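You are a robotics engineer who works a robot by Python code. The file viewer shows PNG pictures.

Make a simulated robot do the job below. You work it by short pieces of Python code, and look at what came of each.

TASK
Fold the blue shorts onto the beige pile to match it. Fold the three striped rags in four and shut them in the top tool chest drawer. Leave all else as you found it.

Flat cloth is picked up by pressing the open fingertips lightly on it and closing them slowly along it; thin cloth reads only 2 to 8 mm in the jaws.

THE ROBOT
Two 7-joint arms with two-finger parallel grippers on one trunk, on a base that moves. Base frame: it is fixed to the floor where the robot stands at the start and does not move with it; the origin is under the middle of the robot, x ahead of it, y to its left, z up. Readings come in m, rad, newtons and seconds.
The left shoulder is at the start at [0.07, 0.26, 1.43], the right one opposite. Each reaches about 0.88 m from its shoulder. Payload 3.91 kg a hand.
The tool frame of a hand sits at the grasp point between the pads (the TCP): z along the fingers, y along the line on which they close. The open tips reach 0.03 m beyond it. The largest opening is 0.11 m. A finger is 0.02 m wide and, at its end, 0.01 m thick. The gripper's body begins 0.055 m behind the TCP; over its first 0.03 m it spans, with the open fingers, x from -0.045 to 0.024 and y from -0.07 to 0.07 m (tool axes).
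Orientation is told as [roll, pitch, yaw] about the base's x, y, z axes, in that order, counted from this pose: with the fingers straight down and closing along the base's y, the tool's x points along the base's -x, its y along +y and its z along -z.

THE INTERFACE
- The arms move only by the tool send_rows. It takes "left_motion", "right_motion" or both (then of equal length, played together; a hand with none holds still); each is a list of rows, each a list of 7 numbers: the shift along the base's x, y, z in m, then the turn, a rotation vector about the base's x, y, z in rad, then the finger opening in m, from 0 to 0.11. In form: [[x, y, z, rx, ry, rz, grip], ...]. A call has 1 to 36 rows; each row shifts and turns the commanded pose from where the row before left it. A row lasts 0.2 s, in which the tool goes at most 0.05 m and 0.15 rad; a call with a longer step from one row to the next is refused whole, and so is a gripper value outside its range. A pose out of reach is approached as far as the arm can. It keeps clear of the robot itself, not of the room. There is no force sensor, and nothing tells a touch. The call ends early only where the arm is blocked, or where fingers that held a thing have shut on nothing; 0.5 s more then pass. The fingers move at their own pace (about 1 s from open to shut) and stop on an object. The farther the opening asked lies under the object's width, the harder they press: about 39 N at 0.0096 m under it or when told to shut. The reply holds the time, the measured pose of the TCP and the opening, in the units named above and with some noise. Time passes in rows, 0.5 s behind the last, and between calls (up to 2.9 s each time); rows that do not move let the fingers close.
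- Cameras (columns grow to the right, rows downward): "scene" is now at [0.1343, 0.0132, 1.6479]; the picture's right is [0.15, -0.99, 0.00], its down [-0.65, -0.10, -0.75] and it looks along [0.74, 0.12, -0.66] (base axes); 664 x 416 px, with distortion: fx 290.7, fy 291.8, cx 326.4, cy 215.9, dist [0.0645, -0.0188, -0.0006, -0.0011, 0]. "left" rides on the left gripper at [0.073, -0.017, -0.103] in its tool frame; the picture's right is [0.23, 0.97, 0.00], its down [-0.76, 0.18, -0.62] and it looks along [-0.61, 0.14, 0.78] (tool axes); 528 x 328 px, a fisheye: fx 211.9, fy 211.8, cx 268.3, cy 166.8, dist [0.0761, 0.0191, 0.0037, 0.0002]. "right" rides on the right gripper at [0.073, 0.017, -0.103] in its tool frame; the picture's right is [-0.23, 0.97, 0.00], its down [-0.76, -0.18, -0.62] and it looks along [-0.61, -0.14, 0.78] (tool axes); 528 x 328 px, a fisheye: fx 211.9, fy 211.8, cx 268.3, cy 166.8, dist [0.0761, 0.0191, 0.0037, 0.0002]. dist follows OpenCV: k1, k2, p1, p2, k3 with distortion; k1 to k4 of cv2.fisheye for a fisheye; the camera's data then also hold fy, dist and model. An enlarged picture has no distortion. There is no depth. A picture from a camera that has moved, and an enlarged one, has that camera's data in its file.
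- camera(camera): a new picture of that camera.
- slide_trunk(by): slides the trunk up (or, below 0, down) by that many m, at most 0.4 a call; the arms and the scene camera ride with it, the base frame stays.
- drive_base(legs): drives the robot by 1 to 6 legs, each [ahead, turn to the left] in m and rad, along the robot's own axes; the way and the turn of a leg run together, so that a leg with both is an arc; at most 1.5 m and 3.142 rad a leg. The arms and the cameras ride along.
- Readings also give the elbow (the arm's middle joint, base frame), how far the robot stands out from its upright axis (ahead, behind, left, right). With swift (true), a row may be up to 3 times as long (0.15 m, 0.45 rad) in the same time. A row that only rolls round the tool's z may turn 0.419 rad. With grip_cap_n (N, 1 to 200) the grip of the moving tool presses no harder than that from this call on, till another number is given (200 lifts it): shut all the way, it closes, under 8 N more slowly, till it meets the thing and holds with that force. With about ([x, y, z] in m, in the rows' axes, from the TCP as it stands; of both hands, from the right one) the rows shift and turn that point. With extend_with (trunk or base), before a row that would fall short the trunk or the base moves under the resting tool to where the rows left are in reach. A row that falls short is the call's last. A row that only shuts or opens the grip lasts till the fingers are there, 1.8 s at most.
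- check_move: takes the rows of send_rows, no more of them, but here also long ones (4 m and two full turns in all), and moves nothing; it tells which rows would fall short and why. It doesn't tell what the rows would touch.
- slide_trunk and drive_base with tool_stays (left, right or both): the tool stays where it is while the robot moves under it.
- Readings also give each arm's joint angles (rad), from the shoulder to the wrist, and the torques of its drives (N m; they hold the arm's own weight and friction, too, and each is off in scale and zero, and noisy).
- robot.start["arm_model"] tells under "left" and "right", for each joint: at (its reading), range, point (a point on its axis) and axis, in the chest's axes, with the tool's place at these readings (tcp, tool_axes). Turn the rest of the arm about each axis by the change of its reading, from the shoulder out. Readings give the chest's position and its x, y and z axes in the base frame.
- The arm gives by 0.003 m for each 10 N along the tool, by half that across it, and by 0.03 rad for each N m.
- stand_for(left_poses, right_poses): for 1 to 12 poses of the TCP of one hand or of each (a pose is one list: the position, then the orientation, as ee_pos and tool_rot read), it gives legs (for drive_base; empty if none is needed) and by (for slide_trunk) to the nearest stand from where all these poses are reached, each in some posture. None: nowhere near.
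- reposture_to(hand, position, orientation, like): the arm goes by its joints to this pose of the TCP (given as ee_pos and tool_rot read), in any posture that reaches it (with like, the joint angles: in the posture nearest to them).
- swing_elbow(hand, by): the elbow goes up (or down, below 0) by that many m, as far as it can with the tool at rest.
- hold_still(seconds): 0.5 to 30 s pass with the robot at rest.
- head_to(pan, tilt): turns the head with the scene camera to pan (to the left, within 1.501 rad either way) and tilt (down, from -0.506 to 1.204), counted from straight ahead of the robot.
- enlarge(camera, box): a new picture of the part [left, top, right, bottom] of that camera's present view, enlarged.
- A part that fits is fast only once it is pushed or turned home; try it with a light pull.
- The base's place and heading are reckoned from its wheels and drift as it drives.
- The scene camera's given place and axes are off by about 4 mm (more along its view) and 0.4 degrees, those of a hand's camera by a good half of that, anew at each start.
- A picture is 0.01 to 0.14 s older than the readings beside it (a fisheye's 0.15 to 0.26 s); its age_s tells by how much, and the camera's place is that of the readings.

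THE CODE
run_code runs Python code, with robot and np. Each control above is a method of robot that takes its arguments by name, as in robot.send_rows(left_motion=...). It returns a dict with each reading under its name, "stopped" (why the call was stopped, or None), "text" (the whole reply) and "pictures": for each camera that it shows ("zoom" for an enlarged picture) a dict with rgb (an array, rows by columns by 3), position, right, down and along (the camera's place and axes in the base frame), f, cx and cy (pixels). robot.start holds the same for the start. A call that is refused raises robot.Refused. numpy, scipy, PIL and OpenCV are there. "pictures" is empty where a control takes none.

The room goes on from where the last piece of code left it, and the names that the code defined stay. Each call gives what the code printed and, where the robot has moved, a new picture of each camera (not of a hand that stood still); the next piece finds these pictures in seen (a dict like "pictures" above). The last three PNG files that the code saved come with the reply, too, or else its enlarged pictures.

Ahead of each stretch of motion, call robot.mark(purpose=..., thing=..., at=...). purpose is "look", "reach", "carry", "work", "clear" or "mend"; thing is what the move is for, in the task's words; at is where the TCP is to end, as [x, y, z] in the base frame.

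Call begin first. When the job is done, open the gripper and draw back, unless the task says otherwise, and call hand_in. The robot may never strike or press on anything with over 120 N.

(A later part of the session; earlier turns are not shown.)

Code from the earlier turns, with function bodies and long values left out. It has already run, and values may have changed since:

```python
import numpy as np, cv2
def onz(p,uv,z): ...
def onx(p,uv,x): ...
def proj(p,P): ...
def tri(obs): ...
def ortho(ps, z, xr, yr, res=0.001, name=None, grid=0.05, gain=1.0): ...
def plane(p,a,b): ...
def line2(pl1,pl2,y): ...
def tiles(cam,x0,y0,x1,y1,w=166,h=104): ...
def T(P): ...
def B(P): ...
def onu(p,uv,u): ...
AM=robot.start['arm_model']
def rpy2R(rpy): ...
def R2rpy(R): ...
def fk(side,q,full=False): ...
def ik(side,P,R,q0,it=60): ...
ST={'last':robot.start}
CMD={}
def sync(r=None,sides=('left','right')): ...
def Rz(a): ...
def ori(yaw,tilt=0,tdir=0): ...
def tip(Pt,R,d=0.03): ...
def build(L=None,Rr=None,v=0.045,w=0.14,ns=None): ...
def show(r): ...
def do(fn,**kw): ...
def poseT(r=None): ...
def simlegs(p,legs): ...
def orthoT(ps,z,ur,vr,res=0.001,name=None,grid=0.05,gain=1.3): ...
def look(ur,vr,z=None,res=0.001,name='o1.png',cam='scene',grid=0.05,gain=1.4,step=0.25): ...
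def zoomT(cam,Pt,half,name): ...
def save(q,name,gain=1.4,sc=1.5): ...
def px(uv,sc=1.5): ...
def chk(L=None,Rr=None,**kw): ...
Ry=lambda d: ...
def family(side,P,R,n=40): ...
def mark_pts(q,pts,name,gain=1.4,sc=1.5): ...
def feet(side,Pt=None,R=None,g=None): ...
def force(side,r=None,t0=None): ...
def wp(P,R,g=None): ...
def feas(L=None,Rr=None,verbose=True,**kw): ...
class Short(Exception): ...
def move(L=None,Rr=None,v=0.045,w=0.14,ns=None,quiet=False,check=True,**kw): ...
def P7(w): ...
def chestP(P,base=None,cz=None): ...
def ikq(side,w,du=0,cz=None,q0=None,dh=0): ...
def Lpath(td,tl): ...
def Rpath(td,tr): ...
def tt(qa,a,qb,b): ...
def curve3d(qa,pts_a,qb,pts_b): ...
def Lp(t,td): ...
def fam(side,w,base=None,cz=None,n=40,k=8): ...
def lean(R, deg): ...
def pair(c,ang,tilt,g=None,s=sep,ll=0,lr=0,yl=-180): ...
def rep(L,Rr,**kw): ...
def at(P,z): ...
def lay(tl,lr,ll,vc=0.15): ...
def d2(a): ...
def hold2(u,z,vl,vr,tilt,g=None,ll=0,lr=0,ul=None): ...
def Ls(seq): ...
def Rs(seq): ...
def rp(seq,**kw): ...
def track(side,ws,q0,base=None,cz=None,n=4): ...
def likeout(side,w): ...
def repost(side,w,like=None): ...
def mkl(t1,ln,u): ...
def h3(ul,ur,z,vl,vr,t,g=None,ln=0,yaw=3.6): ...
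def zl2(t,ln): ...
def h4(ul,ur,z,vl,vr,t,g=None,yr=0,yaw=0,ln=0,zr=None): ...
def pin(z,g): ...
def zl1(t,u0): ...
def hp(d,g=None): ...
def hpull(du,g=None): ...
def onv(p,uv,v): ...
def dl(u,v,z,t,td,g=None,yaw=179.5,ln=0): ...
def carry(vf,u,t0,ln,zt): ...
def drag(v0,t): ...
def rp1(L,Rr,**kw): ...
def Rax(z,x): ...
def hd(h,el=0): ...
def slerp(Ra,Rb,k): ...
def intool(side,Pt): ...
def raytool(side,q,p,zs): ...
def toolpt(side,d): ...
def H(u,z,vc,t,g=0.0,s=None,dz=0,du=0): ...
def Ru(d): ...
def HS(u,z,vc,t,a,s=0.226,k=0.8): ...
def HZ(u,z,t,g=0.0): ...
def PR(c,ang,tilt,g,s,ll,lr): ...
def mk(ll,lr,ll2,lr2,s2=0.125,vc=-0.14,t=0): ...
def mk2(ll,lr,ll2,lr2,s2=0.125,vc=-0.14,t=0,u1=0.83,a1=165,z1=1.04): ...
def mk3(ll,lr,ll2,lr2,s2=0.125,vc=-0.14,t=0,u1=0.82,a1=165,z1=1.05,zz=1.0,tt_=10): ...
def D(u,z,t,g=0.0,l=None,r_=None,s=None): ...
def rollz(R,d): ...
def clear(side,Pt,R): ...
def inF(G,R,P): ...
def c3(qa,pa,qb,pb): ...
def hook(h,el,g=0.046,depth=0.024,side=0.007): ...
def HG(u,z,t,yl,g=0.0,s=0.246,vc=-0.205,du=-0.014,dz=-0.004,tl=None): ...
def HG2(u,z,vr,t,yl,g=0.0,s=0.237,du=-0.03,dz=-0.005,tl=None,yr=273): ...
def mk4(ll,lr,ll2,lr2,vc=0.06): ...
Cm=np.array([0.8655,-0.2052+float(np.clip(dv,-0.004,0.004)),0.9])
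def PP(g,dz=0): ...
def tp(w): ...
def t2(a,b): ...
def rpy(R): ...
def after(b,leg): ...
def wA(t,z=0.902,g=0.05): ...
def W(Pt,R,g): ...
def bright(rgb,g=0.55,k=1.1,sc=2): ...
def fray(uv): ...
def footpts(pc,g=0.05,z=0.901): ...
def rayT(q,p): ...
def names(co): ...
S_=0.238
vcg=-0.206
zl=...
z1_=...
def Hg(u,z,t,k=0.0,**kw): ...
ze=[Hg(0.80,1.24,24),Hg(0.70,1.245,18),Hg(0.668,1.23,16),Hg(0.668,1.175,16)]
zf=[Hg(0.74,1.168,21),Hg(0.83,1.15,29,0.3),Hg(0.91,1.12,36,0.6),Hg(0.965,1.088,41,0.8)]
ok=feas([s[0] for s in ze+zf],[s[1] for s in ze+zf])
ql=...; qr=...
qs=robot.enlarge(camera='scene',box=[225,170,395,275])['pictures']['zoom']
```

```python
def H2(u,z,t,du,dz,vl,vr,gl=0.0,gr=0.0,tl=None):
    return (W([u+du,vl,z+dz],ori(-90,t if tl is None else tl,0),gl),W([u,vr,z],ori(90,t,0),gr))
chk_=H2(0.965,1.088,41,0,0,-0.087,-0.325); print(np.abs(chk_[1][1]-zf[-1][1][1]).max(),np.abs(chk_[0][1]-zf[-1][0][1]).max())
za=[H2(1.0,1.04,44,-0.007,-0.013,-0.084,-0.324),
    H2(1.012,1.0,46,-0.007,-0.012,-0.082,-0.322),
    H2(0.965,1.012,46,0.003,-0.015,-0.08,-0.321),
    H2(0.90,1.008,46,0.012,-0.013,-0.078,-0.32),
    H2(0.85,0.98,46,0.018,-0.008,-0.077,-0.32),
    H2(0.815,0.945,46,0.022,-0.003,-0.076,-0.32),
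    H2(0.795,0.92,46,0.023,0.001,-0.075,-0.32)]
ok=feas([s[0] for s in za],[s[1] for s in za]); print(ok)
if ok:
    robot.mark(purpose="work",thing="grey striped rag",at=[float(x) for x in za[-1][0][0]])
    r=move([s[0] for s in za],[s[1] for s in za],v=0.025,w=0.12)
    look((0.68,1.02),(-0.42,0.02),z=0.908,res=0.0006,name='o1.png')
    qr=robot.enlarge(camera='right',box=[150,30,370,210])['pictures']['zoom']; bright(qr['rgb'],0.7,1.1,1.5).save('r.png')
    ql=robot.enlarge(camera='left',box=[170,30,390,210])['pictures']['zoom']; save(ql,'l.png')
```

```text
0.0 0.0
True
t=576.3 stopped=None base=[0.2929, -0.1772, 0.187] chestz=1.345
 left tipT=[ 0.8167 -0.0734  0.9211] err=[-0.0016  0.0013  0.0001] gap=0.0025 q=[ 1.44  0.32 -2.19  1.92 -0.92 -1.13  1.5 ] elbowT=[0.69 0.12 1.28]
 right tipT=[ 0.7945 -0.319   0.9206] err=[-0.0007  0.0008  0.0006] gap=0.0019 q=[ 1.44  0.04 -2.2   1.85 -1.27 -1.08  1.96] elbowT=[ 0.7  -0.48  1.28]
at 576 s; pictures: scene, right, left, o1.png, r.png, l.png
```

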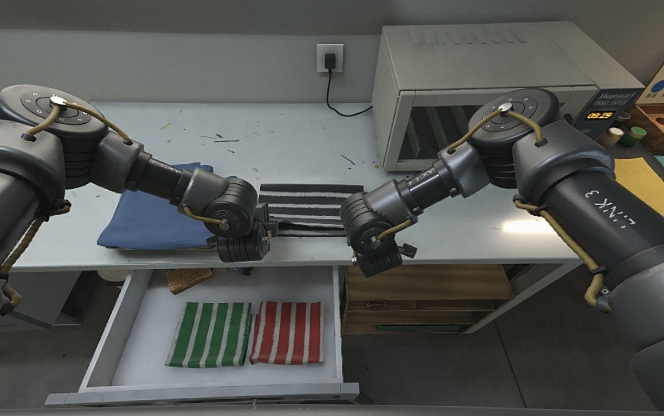

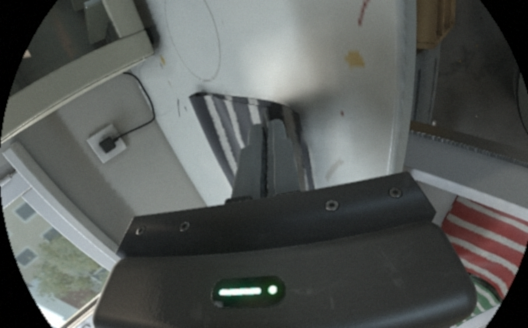

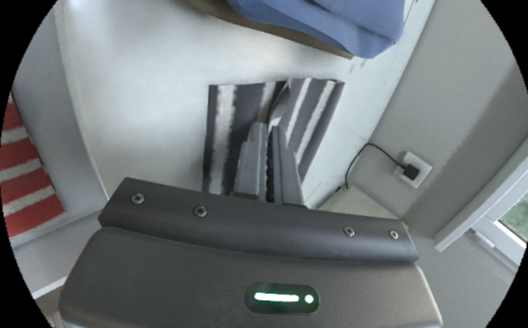

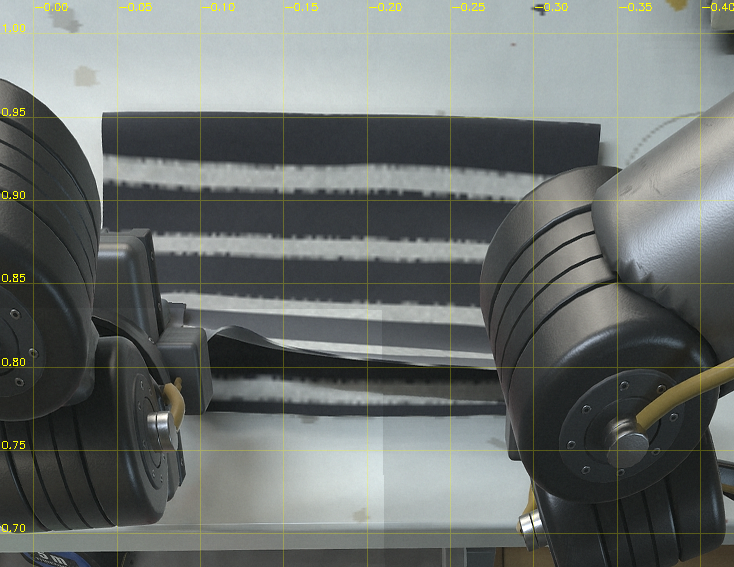

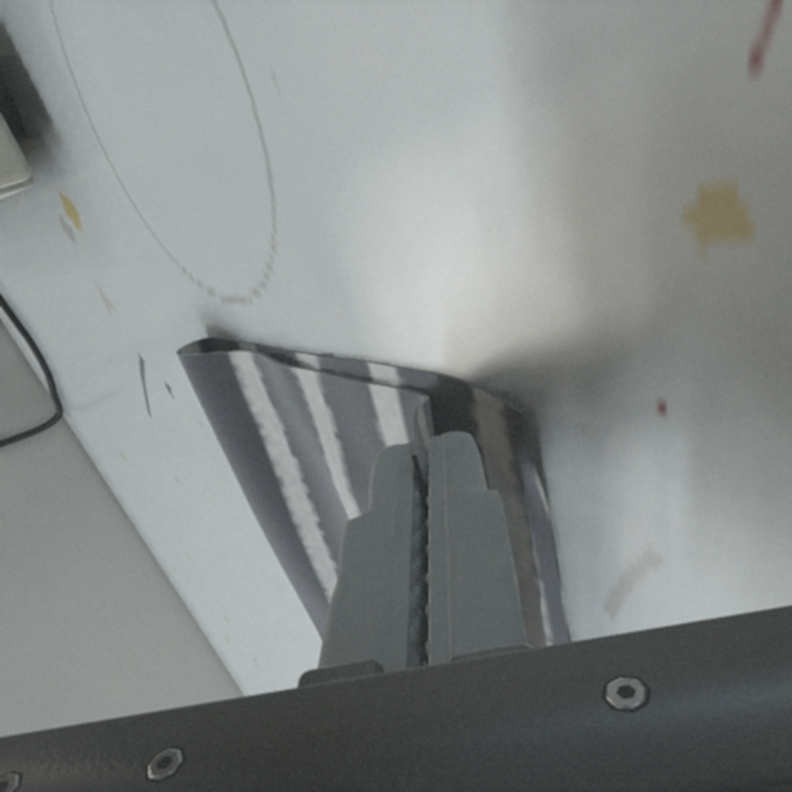

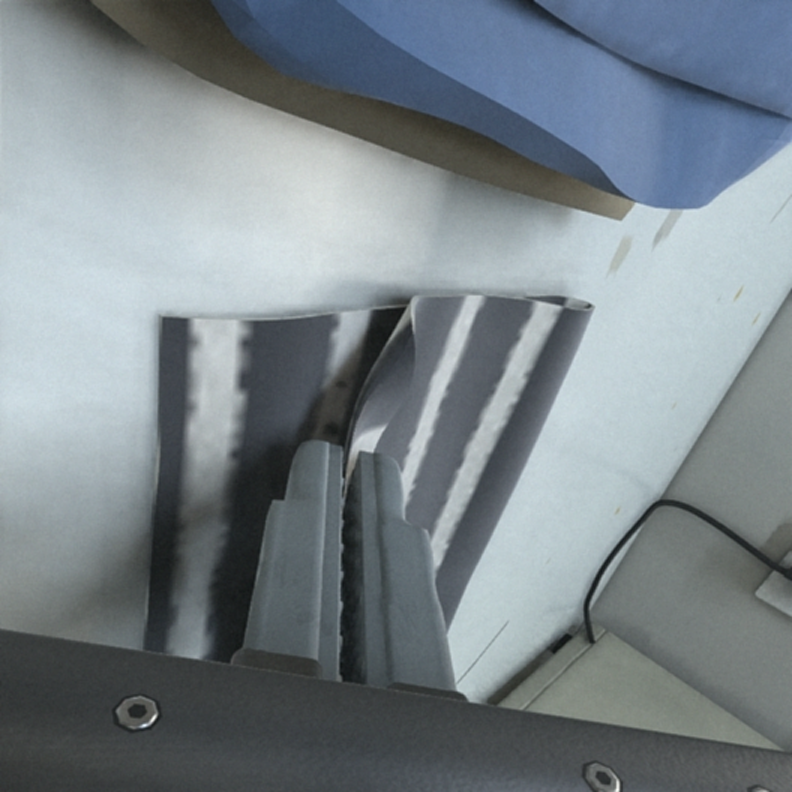

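```python
zo=[H2(0.794,0.92,46,0.022,0.003,-0.075,-0.32,gl=0.02,gr=0.015),
    H2(0.778,0.921,46,0.015,0.001,-0.073,-0.321,gl=0.02,gr=0.016),
    H2(0.757,0.923,46,0.005,-0.001,-0.069,-0.322,gl=0.018,gr=0.016),
    H2(0.745,0.945,42,0.0,0.0,-0.069,-0.322,gl=0.018,gr=0.016)]
ok=feas([s[0] for s in zo],[s[1] for s in zo]); print(ok)
if ok:
    robot.mark(purpose="clear",thing="grey striped rag",at=[float(x) for x in zo[-1][0][0]])
    r=move([s[0] for s in zo],[s[1] for s in zo],v=0.015,w=0.12)
    qr=robot.enlarge(camera='right',box=[150,20,350,190])['pictures']['zoom']; bright(qr['rgb'],0.7,1.1,1.5).save('r.png')
    ql=robot.enlarge(camera='left',box=[190,20,390,190])['pictures']['zoom']; save(ql,'l.png')
    look((0.68,1.02),(-0.42,0.02),z=0.905,res=0.0006,name='o1.png')
```

```text
True
t=578.5 stopped=None base=[0.2929, -0.1772, 0.187] chestz=1.344
 left tipT=[ 0.7435 -0.0666  0.9452] err=[-0.0021  0.0022  0.0001] gap=0.0174 q=[ 1.56  0.07 -2.39  2.18 -1.41 -1.08  2.37] elbowT=[0.71 0.03 1.32]
 right tipT=[ 0.7453 -0.3213  0.9458] err=[-0.      0.0008  0.0007] gap=0.0164 q=[ 1.61 -0.17 -2.39  2.07 -1.37 -0.92  2.43] elbowT=[ 0.69 -0.41  1.33]
at 579 s; pictures: scene, right, left, r.png, l.png, o1.png
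```

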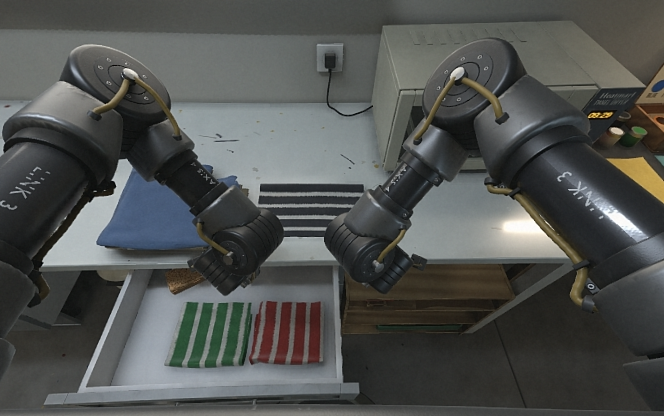

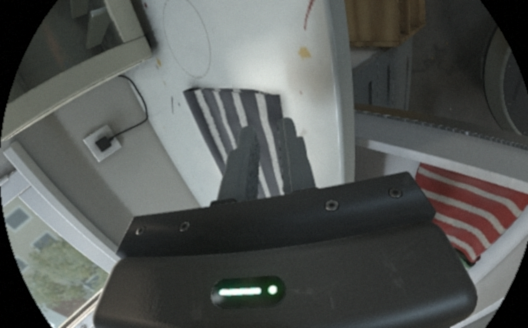

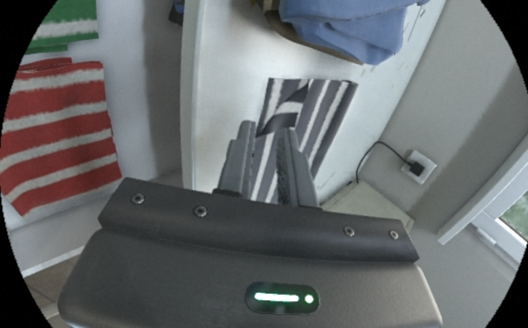

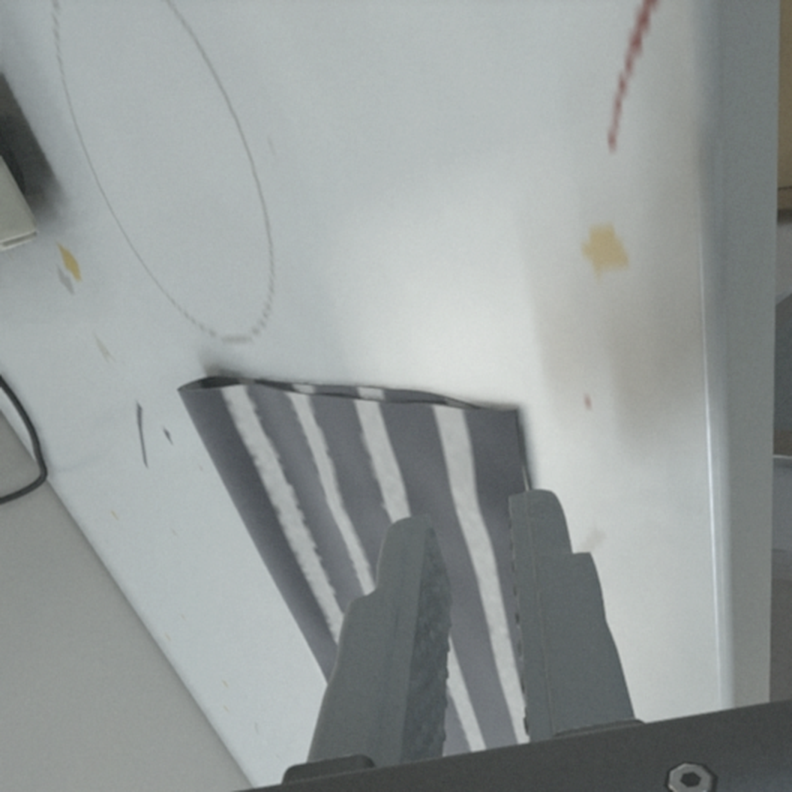

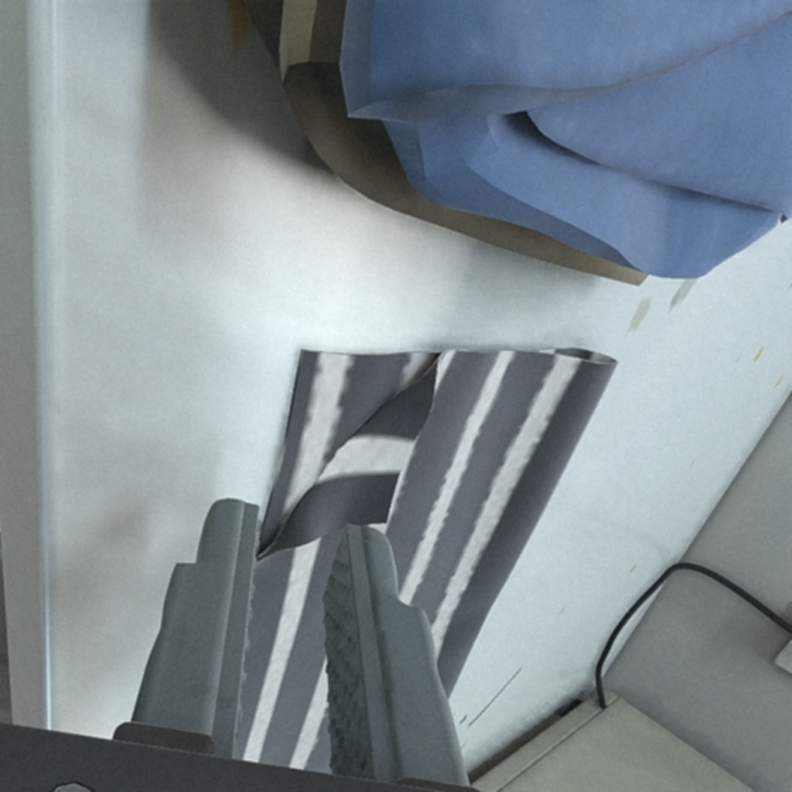

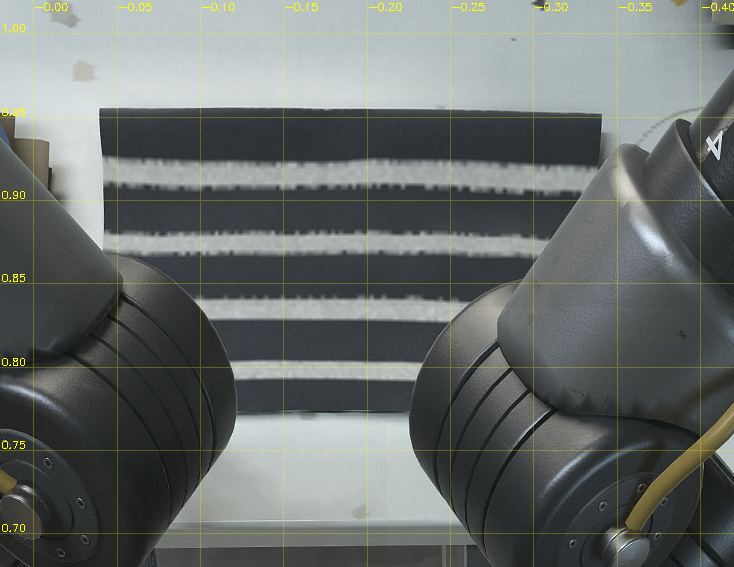

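```python
Cm_old=Cm.copy(); print(Cm_old)
Cm=np.array([0.863,-0.178]) if len(Cm_old)==2 else np.r_[0.863,-0.178,Cm_old[2:]]
out=mk3(28,-14,28,-10)
print(type(out),len(out))
def desc(seq):
    for c in seq:
        s_=''
        for w_ in c:
            R_=w_[1]; zt=T(R_[:,2])-T(np.zeros(3)); xt=T(R_[:,0])-T(np.zeros(3))
            s_+=f"{np.round(tp(w_),3)} z{np.round(zt,2)} x{np.round(xt,2)} g{w_[2]} | "
        print(s_)
for o in out: desc(o); print()
```

```text
[ 0.8655 -0.2012  0.9   ]
<class 'tuple'> 2
[ 0.739 -0.075  1.   ] z[ 0.18 -0.08 -0.98] x[-0.07  0.99 -0.1 ] g0.04 | [ 0.761 -0.325  1.   ] z[ 0.17  0.02 -0.98] x[ 0.09 -1.    0.  ] g0.04 | 
[ 0.745 -0.163  1.   ] z[ 0.29 -0.17 -0.94] x[-0.82  0.47 -0.34] g0.05 | [ 0.875 -0.238  1.   ] z[ 0.15 -0.09 -0.99] x[ 0.85 -0.49  0.17] g0.05 | 
[ 0.8   -0.178  0.9  ] z[ 0.47  0.   -0.88] x[-0.88  0.   -0.47] g0.05 | [ 0.926 -0.178  0.9  ] z[ 0.24 -0.   -0.97] x[ 0.97 -0.    0.24] g0.05 | 

[ 0.76  -0.174  1.05 ] z[ 0.45 -0.12 -0.88] x[-0.85  0.23 -0.47] g0 | [ 0.88  -0.206  1.05 ] z[ 0.23 -0.06 -0.97] x[ 0.94 -0.25  0.24] g0 | 
[ 0.724 -0.119  1.05 ] z[ 0.27 -0.38 -0.88] x[-0.51  0.72 -0.47] g0 | [ 0.796 -0.221  1.05 ] z[ 0.12 -0.17 -0.98] x[ 0.56 -0.8   0.21] g0 | 
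[ 0.68  -0.078  1.03 ] z[ 0.   -0.47 -0.88] x[-0.    0.88 -0.47] g0 | [ 0.68  -0.202  1.03 ] z[ 0.   -0.17 -0.98] x[-0.   -0.98  0.17] g0 | 
[ 0.68  -0.078  0.9  ] z[ 0.   -0.47 -0.88] x[-0.    0.88 -0.47] g0 | [ 0.68  -0.202  0.9  ] z[ 0.   -0.17 -0.98] x[-0.   -0.98  0.17] g0 | 
[ 0.55  -0.078  0.78 ] z[ 0.   -0.47 -0.88] x[-0.    0.88 -0.47] g0 | [ 0.55  -0.202  0.78 ] z[ 0.   -0.17 -0.98] x[-0.   -0.98  0.17] g0 |
at 579 s; pictures: none, as the robot has not moved
```

```python
app,car=out
RLp=app[2][0][1]; RRp=app[2][1][1]
pn=np.array([0.800,-0.1775]); pf=np.array([0.925,-0.1785])
def PP2(g,dz=0.0): return (W([pn[0],pn[1],0.9025+dz],RLp,g),W([pf[0],pf[1],0.9005+dz],RRp,g))
app2=[app[0],app[1],PP2(0.05,0.035),PP2(0.05,0.0)]
ll2,lr2,vc,s2=28,-10,-0.137,0.125
car2=[PP2(0,0.04),car[0],car[1],D(0.66,1.03,0)]
lay1=[D(0.655,0.96,12),D(0.655,0.915,20),D(0.63,0.888,20),D(0.60,0.862,14)]
lay2=[D(0.57,0.832,4),D(0.548,0.808,-5),D(0.536,0.797,-10)]
desc([car2[-1],lay1[0],lay2[-1]])
print(rp(app2+car2[:1]))
allw=app2+car2+lay1+lay2
print(np.round(track('left',[s[0] for s in allw],ST['last']['left_joint angles']),2))
print(np.round(track('right',[s[1] for s in allw],ST['last']['right_joint angles']),2))
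```

```text
[ 0.66  -0.075  1.03 ] z[ 0.   -0.47 -0.88] x[-0.    0.88 -0.47] g0.0 | [ 0.66 -0.2   1.03] z[ 0.   -0.17 -0.98] x[-0.   -0.98  0.17] g0.0 | 
[ 0.655 -0.075  0.96 ] z[ 0.18 -0.47 -0.86] x[ 0.1   0.88 -0.46] g0.0 | [ 0.655 -0.2    0.96 ] z[ 0.2  -0.17 -0.96] x[-0.04 -0.98  0.17] g0.0 | 
[ 0.536 -0.075  0.797] z[-0.15 -0.47 -0.87] x[-0.08  0.88 -0.46] g0.0 | [ 0.536 -0.2    0.797] z[-0.17 -0.17 -0.97] x[ 0.03 -0.98  0.17] g0.0 | 
left hand would fall short: row 17 (row 17: joint 5, 7 at its end; short by 0.02 m and 0.14 rad; AP)
right hand would fall short: row 17, 18 (row 17: joint 2 at its end; short by 0.023 m and 0.122 rad; AP)
[[ 1.7   0.44 -1.98  2.05 -1.12 -0.24  1.64  0.42  0.4   0.03  0.  ]
 [ 1.6   0.29 -1.85  2.02 -1.17 -0.41  2.73  0.44  0.34  0.    0.  ]
 [ 1.26  0.15 -1.61  1.68 -1.45 -0.81  2.98  0.43  0.29 -0.12  1.65]
 [ 1.18  0.16 -1.6   1.61 -1.39 -0.88  2.95  0.42  0.29 -0.15  1.09]
 [ 1.27  0.15 -1.62  1.69 -1.45 -0.79  2.98  0.43  0.29 -0.11  1.94]
 [ 1.64  0.21 -1.76  2.09 -1.41 -0.51  2.98  0.45  0.31  0.02  2.67]
 [ 1.61  0.63 -1.75  2.23 -1.02 -0.35  2.12  0.39  0.46  0.01  0.  ]
 [ 1.49  0.83 -1.67  2.25 -1.   -0.06  1.36  0.35  0.52 -0.03  0.  ]
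 [ 1.18  0.87 -1.61  2.28 -0.9  -0.45  1.1   0.32  0.53 -0.1   0.  ]
 [ 0.89  0.89 -1.48  2.23 -0.73 -0.65  0.76  0.27  0.54 -0.16  0.  ]
 [ 0.71  0.9  -1.39  2.23 -0.67 -0.7   0.62  0.24  0.54 -0.19  0.  ]
 [ 0.63  0.89 -1.35  2.19 -0.73 -0.66  0.65  0.23  0.53 -0.21  0.  ]
 [ 0.61  0.85 -1.36  2.11 -0.83 -0.54  0.75  0.23  0.52 -0.22  0.  ]
 [ 0.63  0.81 -1.39  2.01 -0.89 -0.41  0.81  0.24  0.51 -0.23  0.  ]
 [ 0.65  0.79 -1.43  1.95 -0.91 -0.34  0.85  0.25  0.51 -0.23  0.  ]]
[[ 1.73  0.2  -2.02  1.86 -1.12 -0.14  1.54  0.44 -0.31  0.05  0.  ]
 [ 1.65 -0.19 -2.05  0.97 -1.23  0.17  0.16  0.44 -0.16  0.02  0.  ]
 [ 1.46 -0.38 -2.43  0.44 -0.93  0.43 -0.39  0.41 -0.1  -0.06  5.75]
 [ 1.37 -0.38 -2.55  0.35 -0.79  0.54 -0.28  0.4  -0.1  -0.09  7.08]
 [ 1.47 -0.38 -2.4   0.45 -0.95  0.42 -0.41  0.41 -0.1  -0.06  7.05]
 [ 1.73 -0.22 -1.98  1.02 -1.25  0.12 -0.04  0.43 -0.15  0.05  0.  ]
 [ 1.85 -0.23 -2.08  1.34 -1.25  0.27  0.94  0.42 -0.15  0.08  0.  ]
 [ 1.85 -0.27 -1.99  1.71 -1.21  0.27  1.94  0.42 -0.13  0.09  0.  ]
 [ 1.67 -0.35 -2.06  1.75 -1.29 -0.09  2.11  0.42 -0.1   0.02  0.  ]
 [ 1.51 -0.38 -2.11  1.7  -1.41 -0.33  2.19  0.41 -0.09 -0.04  0.8 ]
 [ 1.4  -0.38 -2.13  1.69 -1.45 -0.4   2.24  0.4  -0.09 -0.07  1.63]
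 [ 1.33 -0.38 -2.13  1.66 -1.42 -0.38  2.18  0.4  -0.09 -0.1   1.33]
 [ 1.25 -0.35 -2.11  1.59 -1.34 -0.3   2.02  0.39 -0.11 -0.12  0.34]
 [ 1.17 -0.31 -2.08  1.49 -1.31 -0.21  1.85  0.39 -0.12 -0.15  0.  ]
 [ 1.13 -0.29 -2.07  1.42 -1.3  -0.16  1.77  0.38 -0.12 -0.16  0.  ]]
at 579 s; pictures: scene
```

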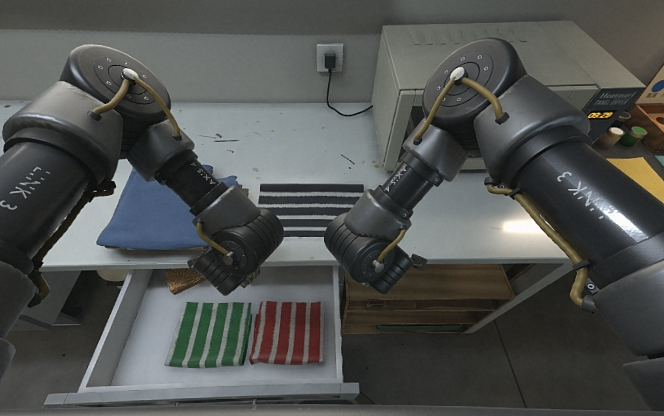

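```python
np.set_printoptions(linewidth=200,suppress=True)
wl,wr=PP2(0.05,0)
for cz in (1.345,1.29):
    print('cz',cz)
    print(np.round(fam('left',wl,cz=cz,n=20,k=5),2))
    print(np.round(fam('right',wr,cz=cz,n=20,k=5),2))
print(np.round(AM['left'][0]['range'],2) if isinstance(AM['left'],list) else {k:type(v) for k,v in AM['left'].items()})
```

```text
cz 1.345
[[ 0.42  0.09 -0.82  1.74  0.16 -1.62  0.67  0.24  0.27 -0.34]
 [ 0.4  -0.01 -0.49  1.69 -0.9  -1.64  1.39  0.24  0.24 -0.34]
 [ 0.49  0.09 -1.04  1.7   0.83 -1.64  0.21  0.26  0.27 -0.33]
 [ 1.15  0.16 -1.56  1.6  -1.41 -0.9   2.93  0.41  0.29 -0.16]
 [ 1.18  0.16 -1.61  1.61 -1.39 -0.88  2.95  0.42  0.29 -0.15]]
[[ 0.91 -0.33 -0.49  0.62 -0.31 -1.35 -2.26  0.37 -0.12 -0.19]
 [ 0.92 -0.33 -0.49  0.62 -0.32 -1.34 -2.25  0.37 -0.12 -0.19]
 [ 1.07 -0.32 -0.65  0.38 -0.7  -1.13 -1.82  0.39 -0.12 -0.15]
 [ 1.08 -0.33 -0.66  0.37 -0.72 -1.11 -1.8   0.39 -0.12 -0.14]
 [ 1.1  -0.33 -0.68  0.34 -0.73 -1.09 -1.78  0.39 -0.12 -0.14]]
cz 1.29
[[ 0.37 -0.11 -0.4   1.82 -0.7  -1.81  1.07  0.23  0.21 -0.34]
 [ 0.37 -0.16 -0.32  1.81 -0.86 -1.82  1.15  0.23  0.19 -0.34]
 [ 0.5   0.09 -0.87  1.84  0.33 -1.79  0.55  0.27  0.27 -0.32]
 [ 0.54  0.11 -0.95  1.83  0.5  -1.79  0.47  0.28  0.28 -0.32]
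 [ 0.59  0.13 -1.06  1.82  0.72 -1.81  0.36  0.29  0.28 -0.31]]
[[ 0.89 -0.34 -0.43  0.82 -0.23 -1.54 -2.37  0.36 -0.12 -0.2 ]
 [ 0.89 -0.34 -0.43  0.82 -0.25 -1.54 -2.36  0.36 -0.12 -0.2 ]
 [ 1.11 -0.31 -0.55  0.51 -0.93 -1.28 -1.65  0.4  -0.13 -0.14]
 [ 1.23 -0.33 -0.78  0.33 -1.05 -1.01 -1.46  0.41 -0.12 -0.1 ]
 [ 1.26 -0.34 -0.83  0.28 -1.06 -0.95 -1.43  0.41 -0.11 -0.09]]
{'at': <class 'list'>, 'range': <class 'list'>, 'point': <class 'list'>, 'axis': <class 'list'>, 'slides': <class 'list'>, 'tcp': <class 'list'>, 'tool_axes': <class 'list'>}
at 579 s; pictures: none, as the robot has not moved
```

```python
b0=np.array(ST['last']['robot x, y, heading'])
up=(W([0.745,-0.10,1.01],ori(-85,10,0),0.04),W([0.77,-0.35,1.01],ori(95,10,0),0.04))
qL=track('left',[up[0]],ST['last']['left_joint angles'])[-1][:7]; qR=track('right',[up[1]],ST['last']['right_joint angles'])[-1][:7]
for th in (0.12,0.2):
    b=b0+np.array([0,0,th]); allw=app2[1:]+car2+lay1+lay2
    print(th)
    tl=np.array(track('left',[s[0] for s in allw],qL,base=b)); tr=np.array(track('right',[s[1] for s in allw],qR,base=b))
    print(np.round(np.c_[tl[:,[1,3,4,6,10]],tr[:,[1,3,4,6,10]]],2))
```

```text
0.12
[[ 0.16  1.89 -1.15  2.61  0.   -0.01  1.22 -1.18  0.32  0.  ]
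 [ 0.02  1.55 -1.37  2.93  0.   -0.16  0.7  -1.15 -0.54  0.  ]
 [ 0.04  1.47 -1.36  2.71  0.   -0.19  0.52 -1.15 -0.75  0.  ]
 [ 0.02  1.56 -1.38  2.95  0.   -0.14  0.66 -1.23 -0.67  0.  ]
 [ 0.09  1.96 -1.34  2.98  0.57 -0.04  1.26 -1.22  0.12  0.  ]
 [ 0.48  2.11 -1.01  2.04  0.   -0.08  1.52 -1.22  1.07  0.  ]
 [ 0.67  2.13 -0.99  1.31  0.   -0.15  1.84 -1.18  2.06  0.  ]
 [ 0.72  2.18 -0.91  1.07  0.   -0.26  1.87 -1.27  2.24  0.  ]
 [ 0.75  2.14 -0.79  0.76  0.   -0.33  1.83 -1.35  2.35  0.  ]
 [ 0.77  2.15 -0.76  0.64  0.   -0.37  1.81 -1.39  2.41  0.  ]
 [ 0.76  2.12 -0.82  0.67  0.   -0.34  1.78 -1.37  2.33  0.  ]
 [ 0.72  2.03 -0.89  0.76  0.   -0.27  1.7  -1.32  2.15  0.  ]
 [ 0.69  1.93 -0.93  0.81  0.   -0.21  1.6  -1.28  1.98  0.  ]
 [ 0.66  1.87 -0.95  0.84  0.   -0.19  1.54 -1.26  1.89  0.  ]]
0.2
[[ 0.08  1.8  -1.14  2.53  0.    0.11  1.36 -1.18  0.4   0.  ]
 [-0.06  1.46 -1.35  2.79  0.   -0.    0.92 -1.14 -0.41  0.  ]
 [-0.04  1.37 -1.33  2.52  0.   -0.01  0.8  -1.15 -0.55  0.  ]
 [-0.06  1.46 -1.37  2.8   0.    0.01  0.91 -1.2  -0.46  0.  ]
 [ 0.01  1.88 -1.26  2.95  0.    0.07  1.39 -1.22  0.21  0.  ]
 [ 0.39  2.03 -1.    1.98  0.    0.02  1.63 -1.22  1.14  0.  ]
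 [ 0.56  2.05 -0.99  1.27  0.   -0.07  1.93 -1.18  2.14  0.  ]
 [ 0.62  2.1  -0.92  1.04  0.   -0.19  1.95 -1.26  2.33  0.  ]
 [ 0.66  2.08 -0.81  0.75  0.   -0.29  1.9  -1.34  2.45  0.  ]
 [ 0.68  2.09 -0.79  0.63  0.   -0.33  1.88 -1.38  2.51  0.  ]
 [ 0.67  2.06 -0.85  0.67  0.   -0.29  1.85 -1.35  2.43  0.  ]
 [ 0.64  1.97 -0.92  0.75  0.   -0.21  1.77 -1.3   2.24  0.  ]
 [ 0.6   1.87 -0.95  0.81  0.   -0.14  1.67 -1.26  2.06  0.  ]
 [ 0.58  1.81 -0.97  0.83  0.   -0.12  1.62 -1.24  1.96  0.  ]]
at 579 s; pictures: none, as the robot has not moved
```

```python
up=(W([0.735,-0.11,1.01],ori(-85,10,0),0.04),W([0.78,-0.39,1.01],ori(98,10,0),0.04))
ok=feas([up[0]],[up[1]]); print(ok)
if ok:
    robot.mark(purpose="reach",thing="grey striped rag",at=[float(x) for x in PP2(0.05)[0][0]])
    r=move([up[0]],[up[1]],v=0.04,w=0.13)
    r=do('drive_base',legs=[[0.0,0.21]]); print(poseT())
    look((0.68,1.02),(-0.42,0.02),z=0.905,res=0.0006,name='o1.png')
```

```text
True
t=580.8 stopped=None base=[0.2929, -0.1772, 0.187] chestz=1.345
 left tipT=[ 0.7331 -0.1077  1.0098] err=[-0.0024  0.002  -0.0002] gap=0.0406 q=[ 1.77  0.27 -2.03  2.03 -1.15 -0.18  1.82] elbowT=[0.7 0.1 1.4]
 right tipT=[ 0.7796 -0.3893  1.0103] err=[-0.0007  0.0007  0.0003] gap=0.0403 q=[ 1.81  0.33 -2.12  1.89 -1.05 -0.1   1.37] elbowT=[ 0.68 -0.59  1.42]
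t=582.4 stopped=None base=[0.293, -0.1764, 0.395] chestz=1.345
 left tipT=[ 0.6974 -0.01    1.0103] err=[0. 0. 0.] gap=0.0406 q=[ 1.77  0.27 -2.03  2.03 -1.15 -0.18  1.82] elbowT=[0.62 0.19 1.4 ]
 right tipT=[ 0.801  -0.2759  1.0102] err=[0. 0. 0.] gap=0.0403 q=[ 1.81  0.33 -2.12  1.89 -1.05 -0.11  1.37] elbowT=[ 0.75 -0.49  1.42]
[ 0.2546 -0.2283  0.206 ]
at 582 s; pictures: scene, right, left, o1.png
```

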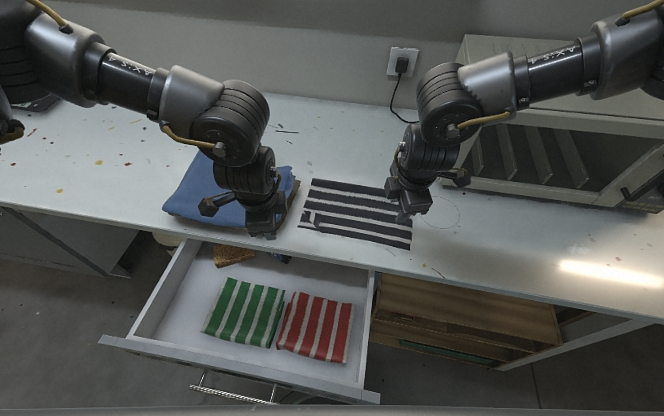

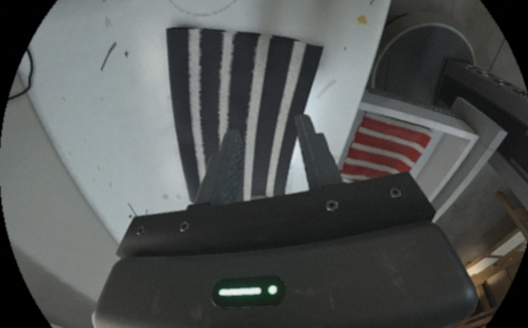

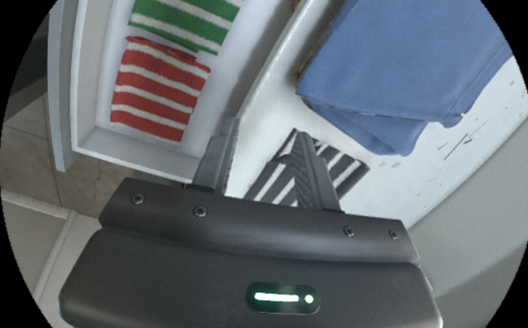

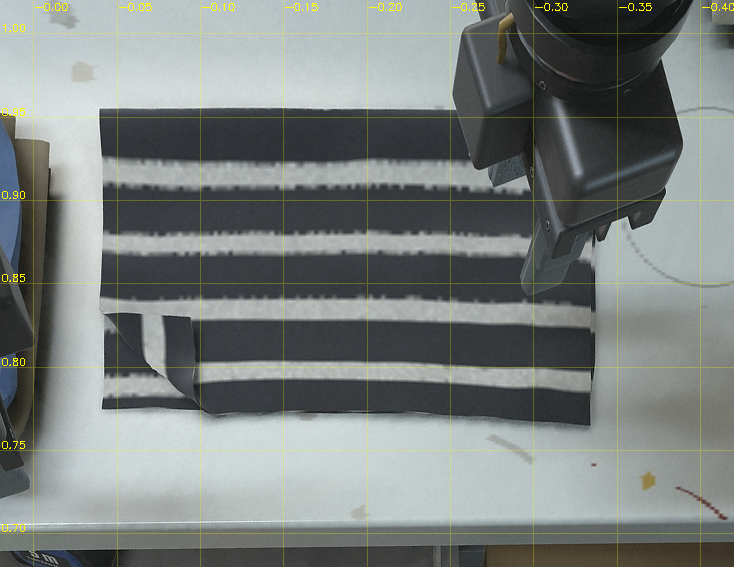

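```python
pn=np.array([0.800,-0.176]); pf=np.array([0.925,-0.178])
mid=(W([0.735,-0.11,1.0],slerp(CMD['left'][1],RLp,0.55),0.05),W([0.875,-0.235,1.0],slerp(CMD['right'][1],RRp,0.55),0.05))
app2=[mid,PP2(0.05,0.035)]
car2=[PP2(0,0.04),car[0],car[1],D(0.66,1.03,0)]
print(rp(app2+[PP2(0.05,0)]+car2))
print(rp([PP2(0.05,0.035)]+car2[1:]+lay1+lay2))
```

```text
every row is in reach
every row is in reach
at 582 s; pictures: scene
```

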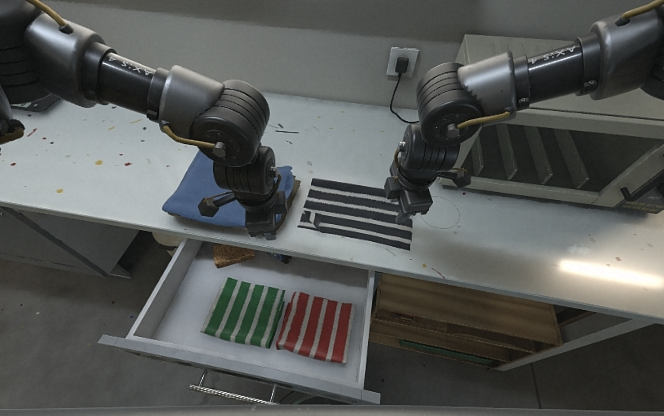

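```python
r=move([s[0] for s in app2],[s[1] for s in app2],v=0.04,w=0.13,quiet=True)
e=PP2(0.05,0)
r=move([e[0]],[e[1]],v=0.015,w=0.1)
```

```text
t=586.1 stopped=None base=[0.293, -0.1764, 0.395] chestz=1.346
 left tipT=[ 0.8006 -0.1775  0.9068] err=[ 0.0006 -0.0015  0.0041] gap=0.0484 q=[ 1.32 -0.1  -1.85  1.42 -1.13 -0.69  2.82] elbowT=[0.64 0.05 1.25]
 right tipT=[ 0.9253 -0.1789  0.9043] err=[ 0.0003 -0.0009  0.0038] gap=0.0505 q=[ 1.51 -0.05 -2.22  0.94 -0.92  0.06 -0.24] elbowT=[ 0.73 -0.35  1.3 ]
at 586 s; pictures: scene, right, left
```

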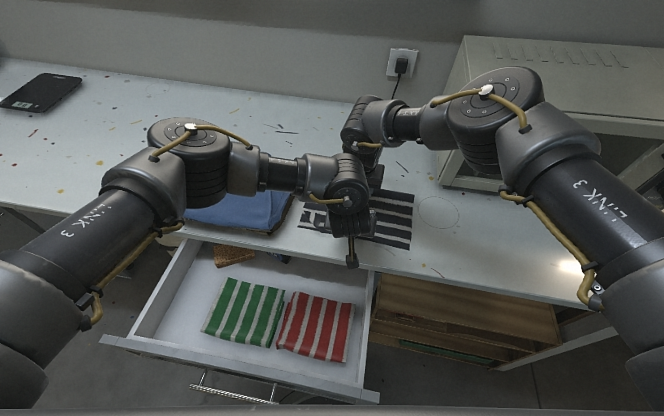

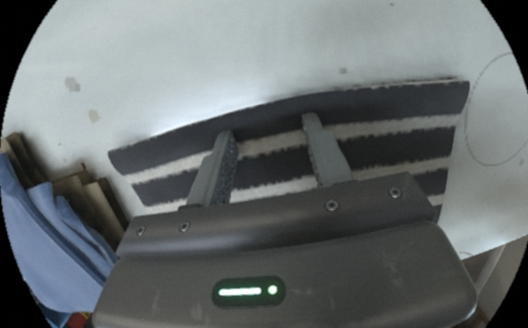

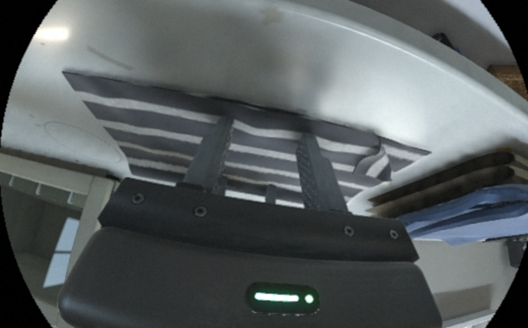

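```python
cl=[PP2(g,0.0) for g in (0.033,0.016,0.0)]
r=move([s[0] for s in cl],[s[1] for s in cl],v=0.015,w=0.1)
qr=robot.enlarge(camera='right',box=[170,50,370,210])['pictures']['zoom']; bright(qr['rgb'],0.7,1.1,1.5).save('r.png')
ql=robot.enlarge(camera='left',box=[170,50,370,210])['pictures']['zoom']; save(ql,'l.png')
```

```text
t=593.0 stopped=None base=[0.293, -0.1764, 0.395] chestz=1.345
 left tipT=[ 0.8001 -0.1777  0.9068] err=[ 0.0003 -0.0016  0.0042] gap=0.0037 q=[ 1.32 -0.09 -1.84  1.42 -1.13 -0.69  2.82] elbowT=[0.64 0.05 1.24]
 right tipT=[ 0.9244 -0.1787  0.9042] err=[-0.0004 -0.0007  0.0037] gap=0.0053 q=[ 1.5  -0.06 -2.22  0.94 -0.93  0.07 -0.24] elbowT=[ 0.73 -0.35  1.3 ]
at 593 s; pictures: scene, right, left, r.png, l.png
```

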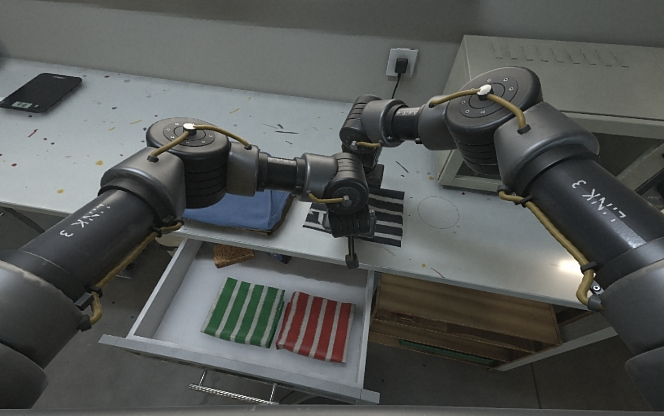

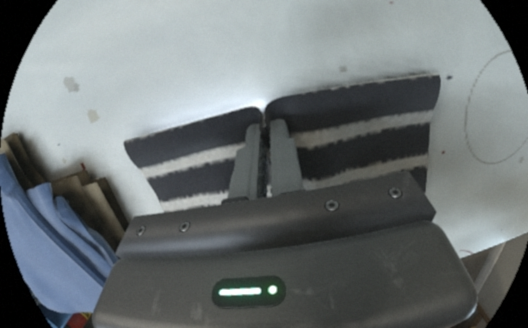

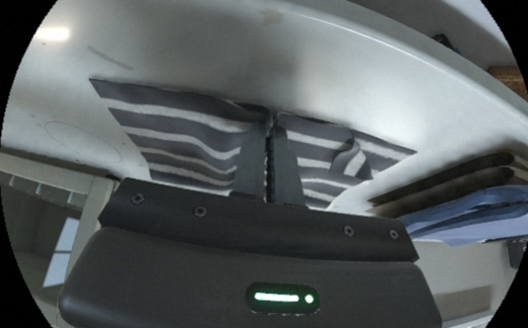

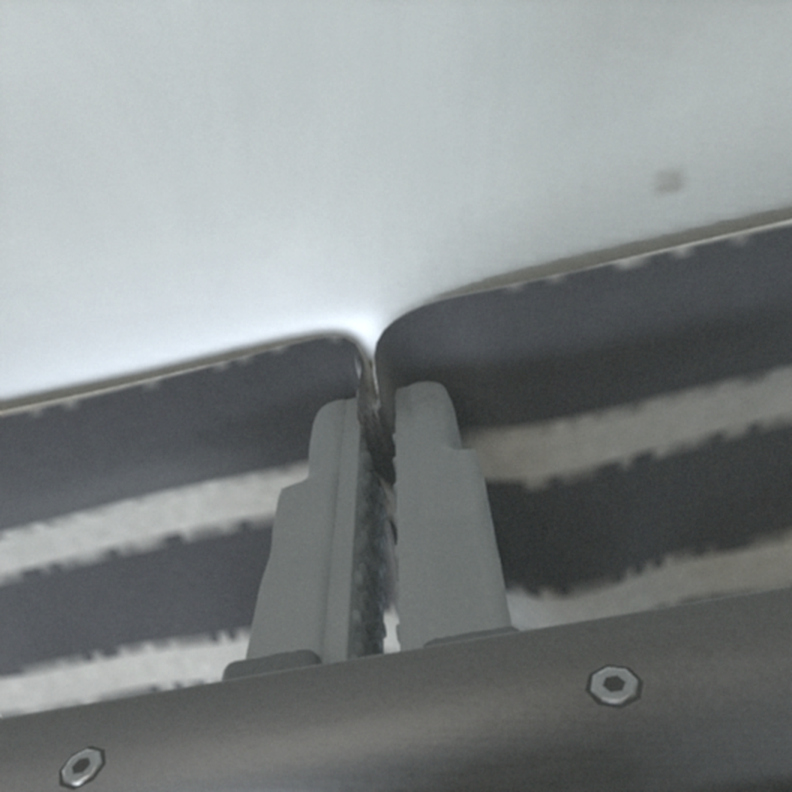

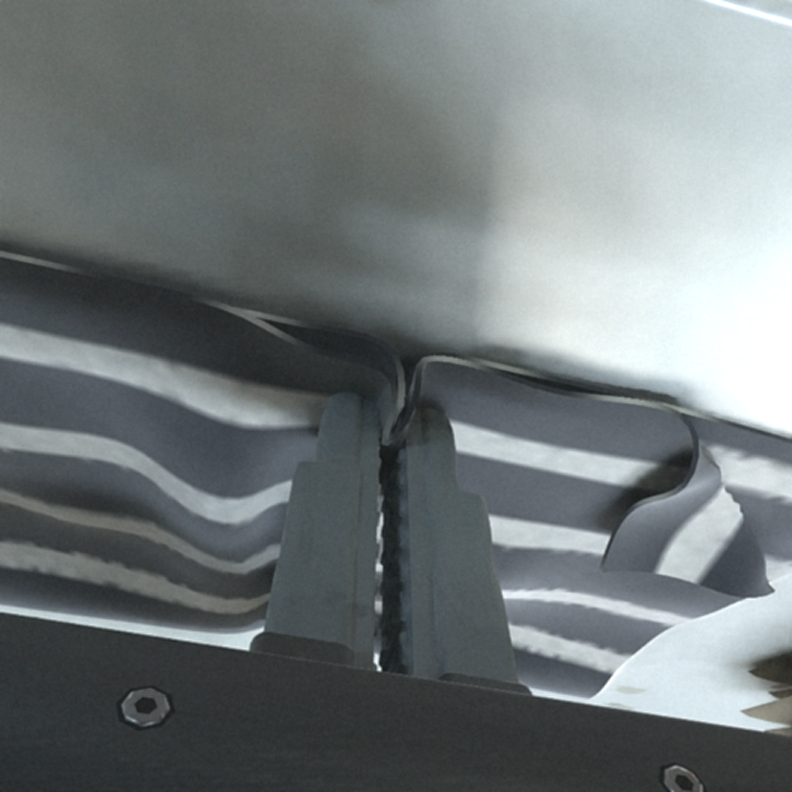

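```python
car2=[PP2(0,0.05),car[0],car[1],D(0.66,1.03,3)]
ok=feas([s[0] for s in car2],[s[1] for s in car2]); print(ok)
if ok:
    robot.mark(purpose="carry",thing="grey striped rag",at=[float(x) for x in lay2[-1][0][0]])
    r=move([s[0] for s in car2],[s[1] for s in car2],v=0.033,w=0.12)
    qr=robot.enlarge(camera='right',box=[180,20,360,190])['pictures']['zoom']; bright(qr['rgb'],0.7,1.1,1.5).save('r.png')
    ql=robot.enlarge(camera='left',box=[180,0,360,170])['pictures']['zoom']; save(ql,'l.png')
    qs=robot.enlarge(camera='scene',box=[260,220,420,370])['pictures']['zoom']; bright(qs['rgb'],0.6,1.1,1.5).save('s.png')
```

```text
True
t=597.1 stopped=None base=[0.293, -0.1764, 0.395] chestz=1.344
 left tipT=[ 0.6592 -0.0748  1.0306] err=[-0.0007 -0.0004  0.0005] gap=0.0034 q=[ 1.55  0.56 -1.75  2.1  -0.93 -0.02  1.27] elbowT=[0.56 0.28 1.33]
 right tipT=[ 0.6597 -0.2002  1.0301] err=[-0.0001 -0.0009  0.0001] gap=0.0047 q=[ 1.87 -0.08 -2.03  1.98 -1.18  0.16  2.21] elbowT=[ 0.72 -0.34  1.44]
at 599 s; pictures: scene, right, left, r.png, l.png, s.png
```

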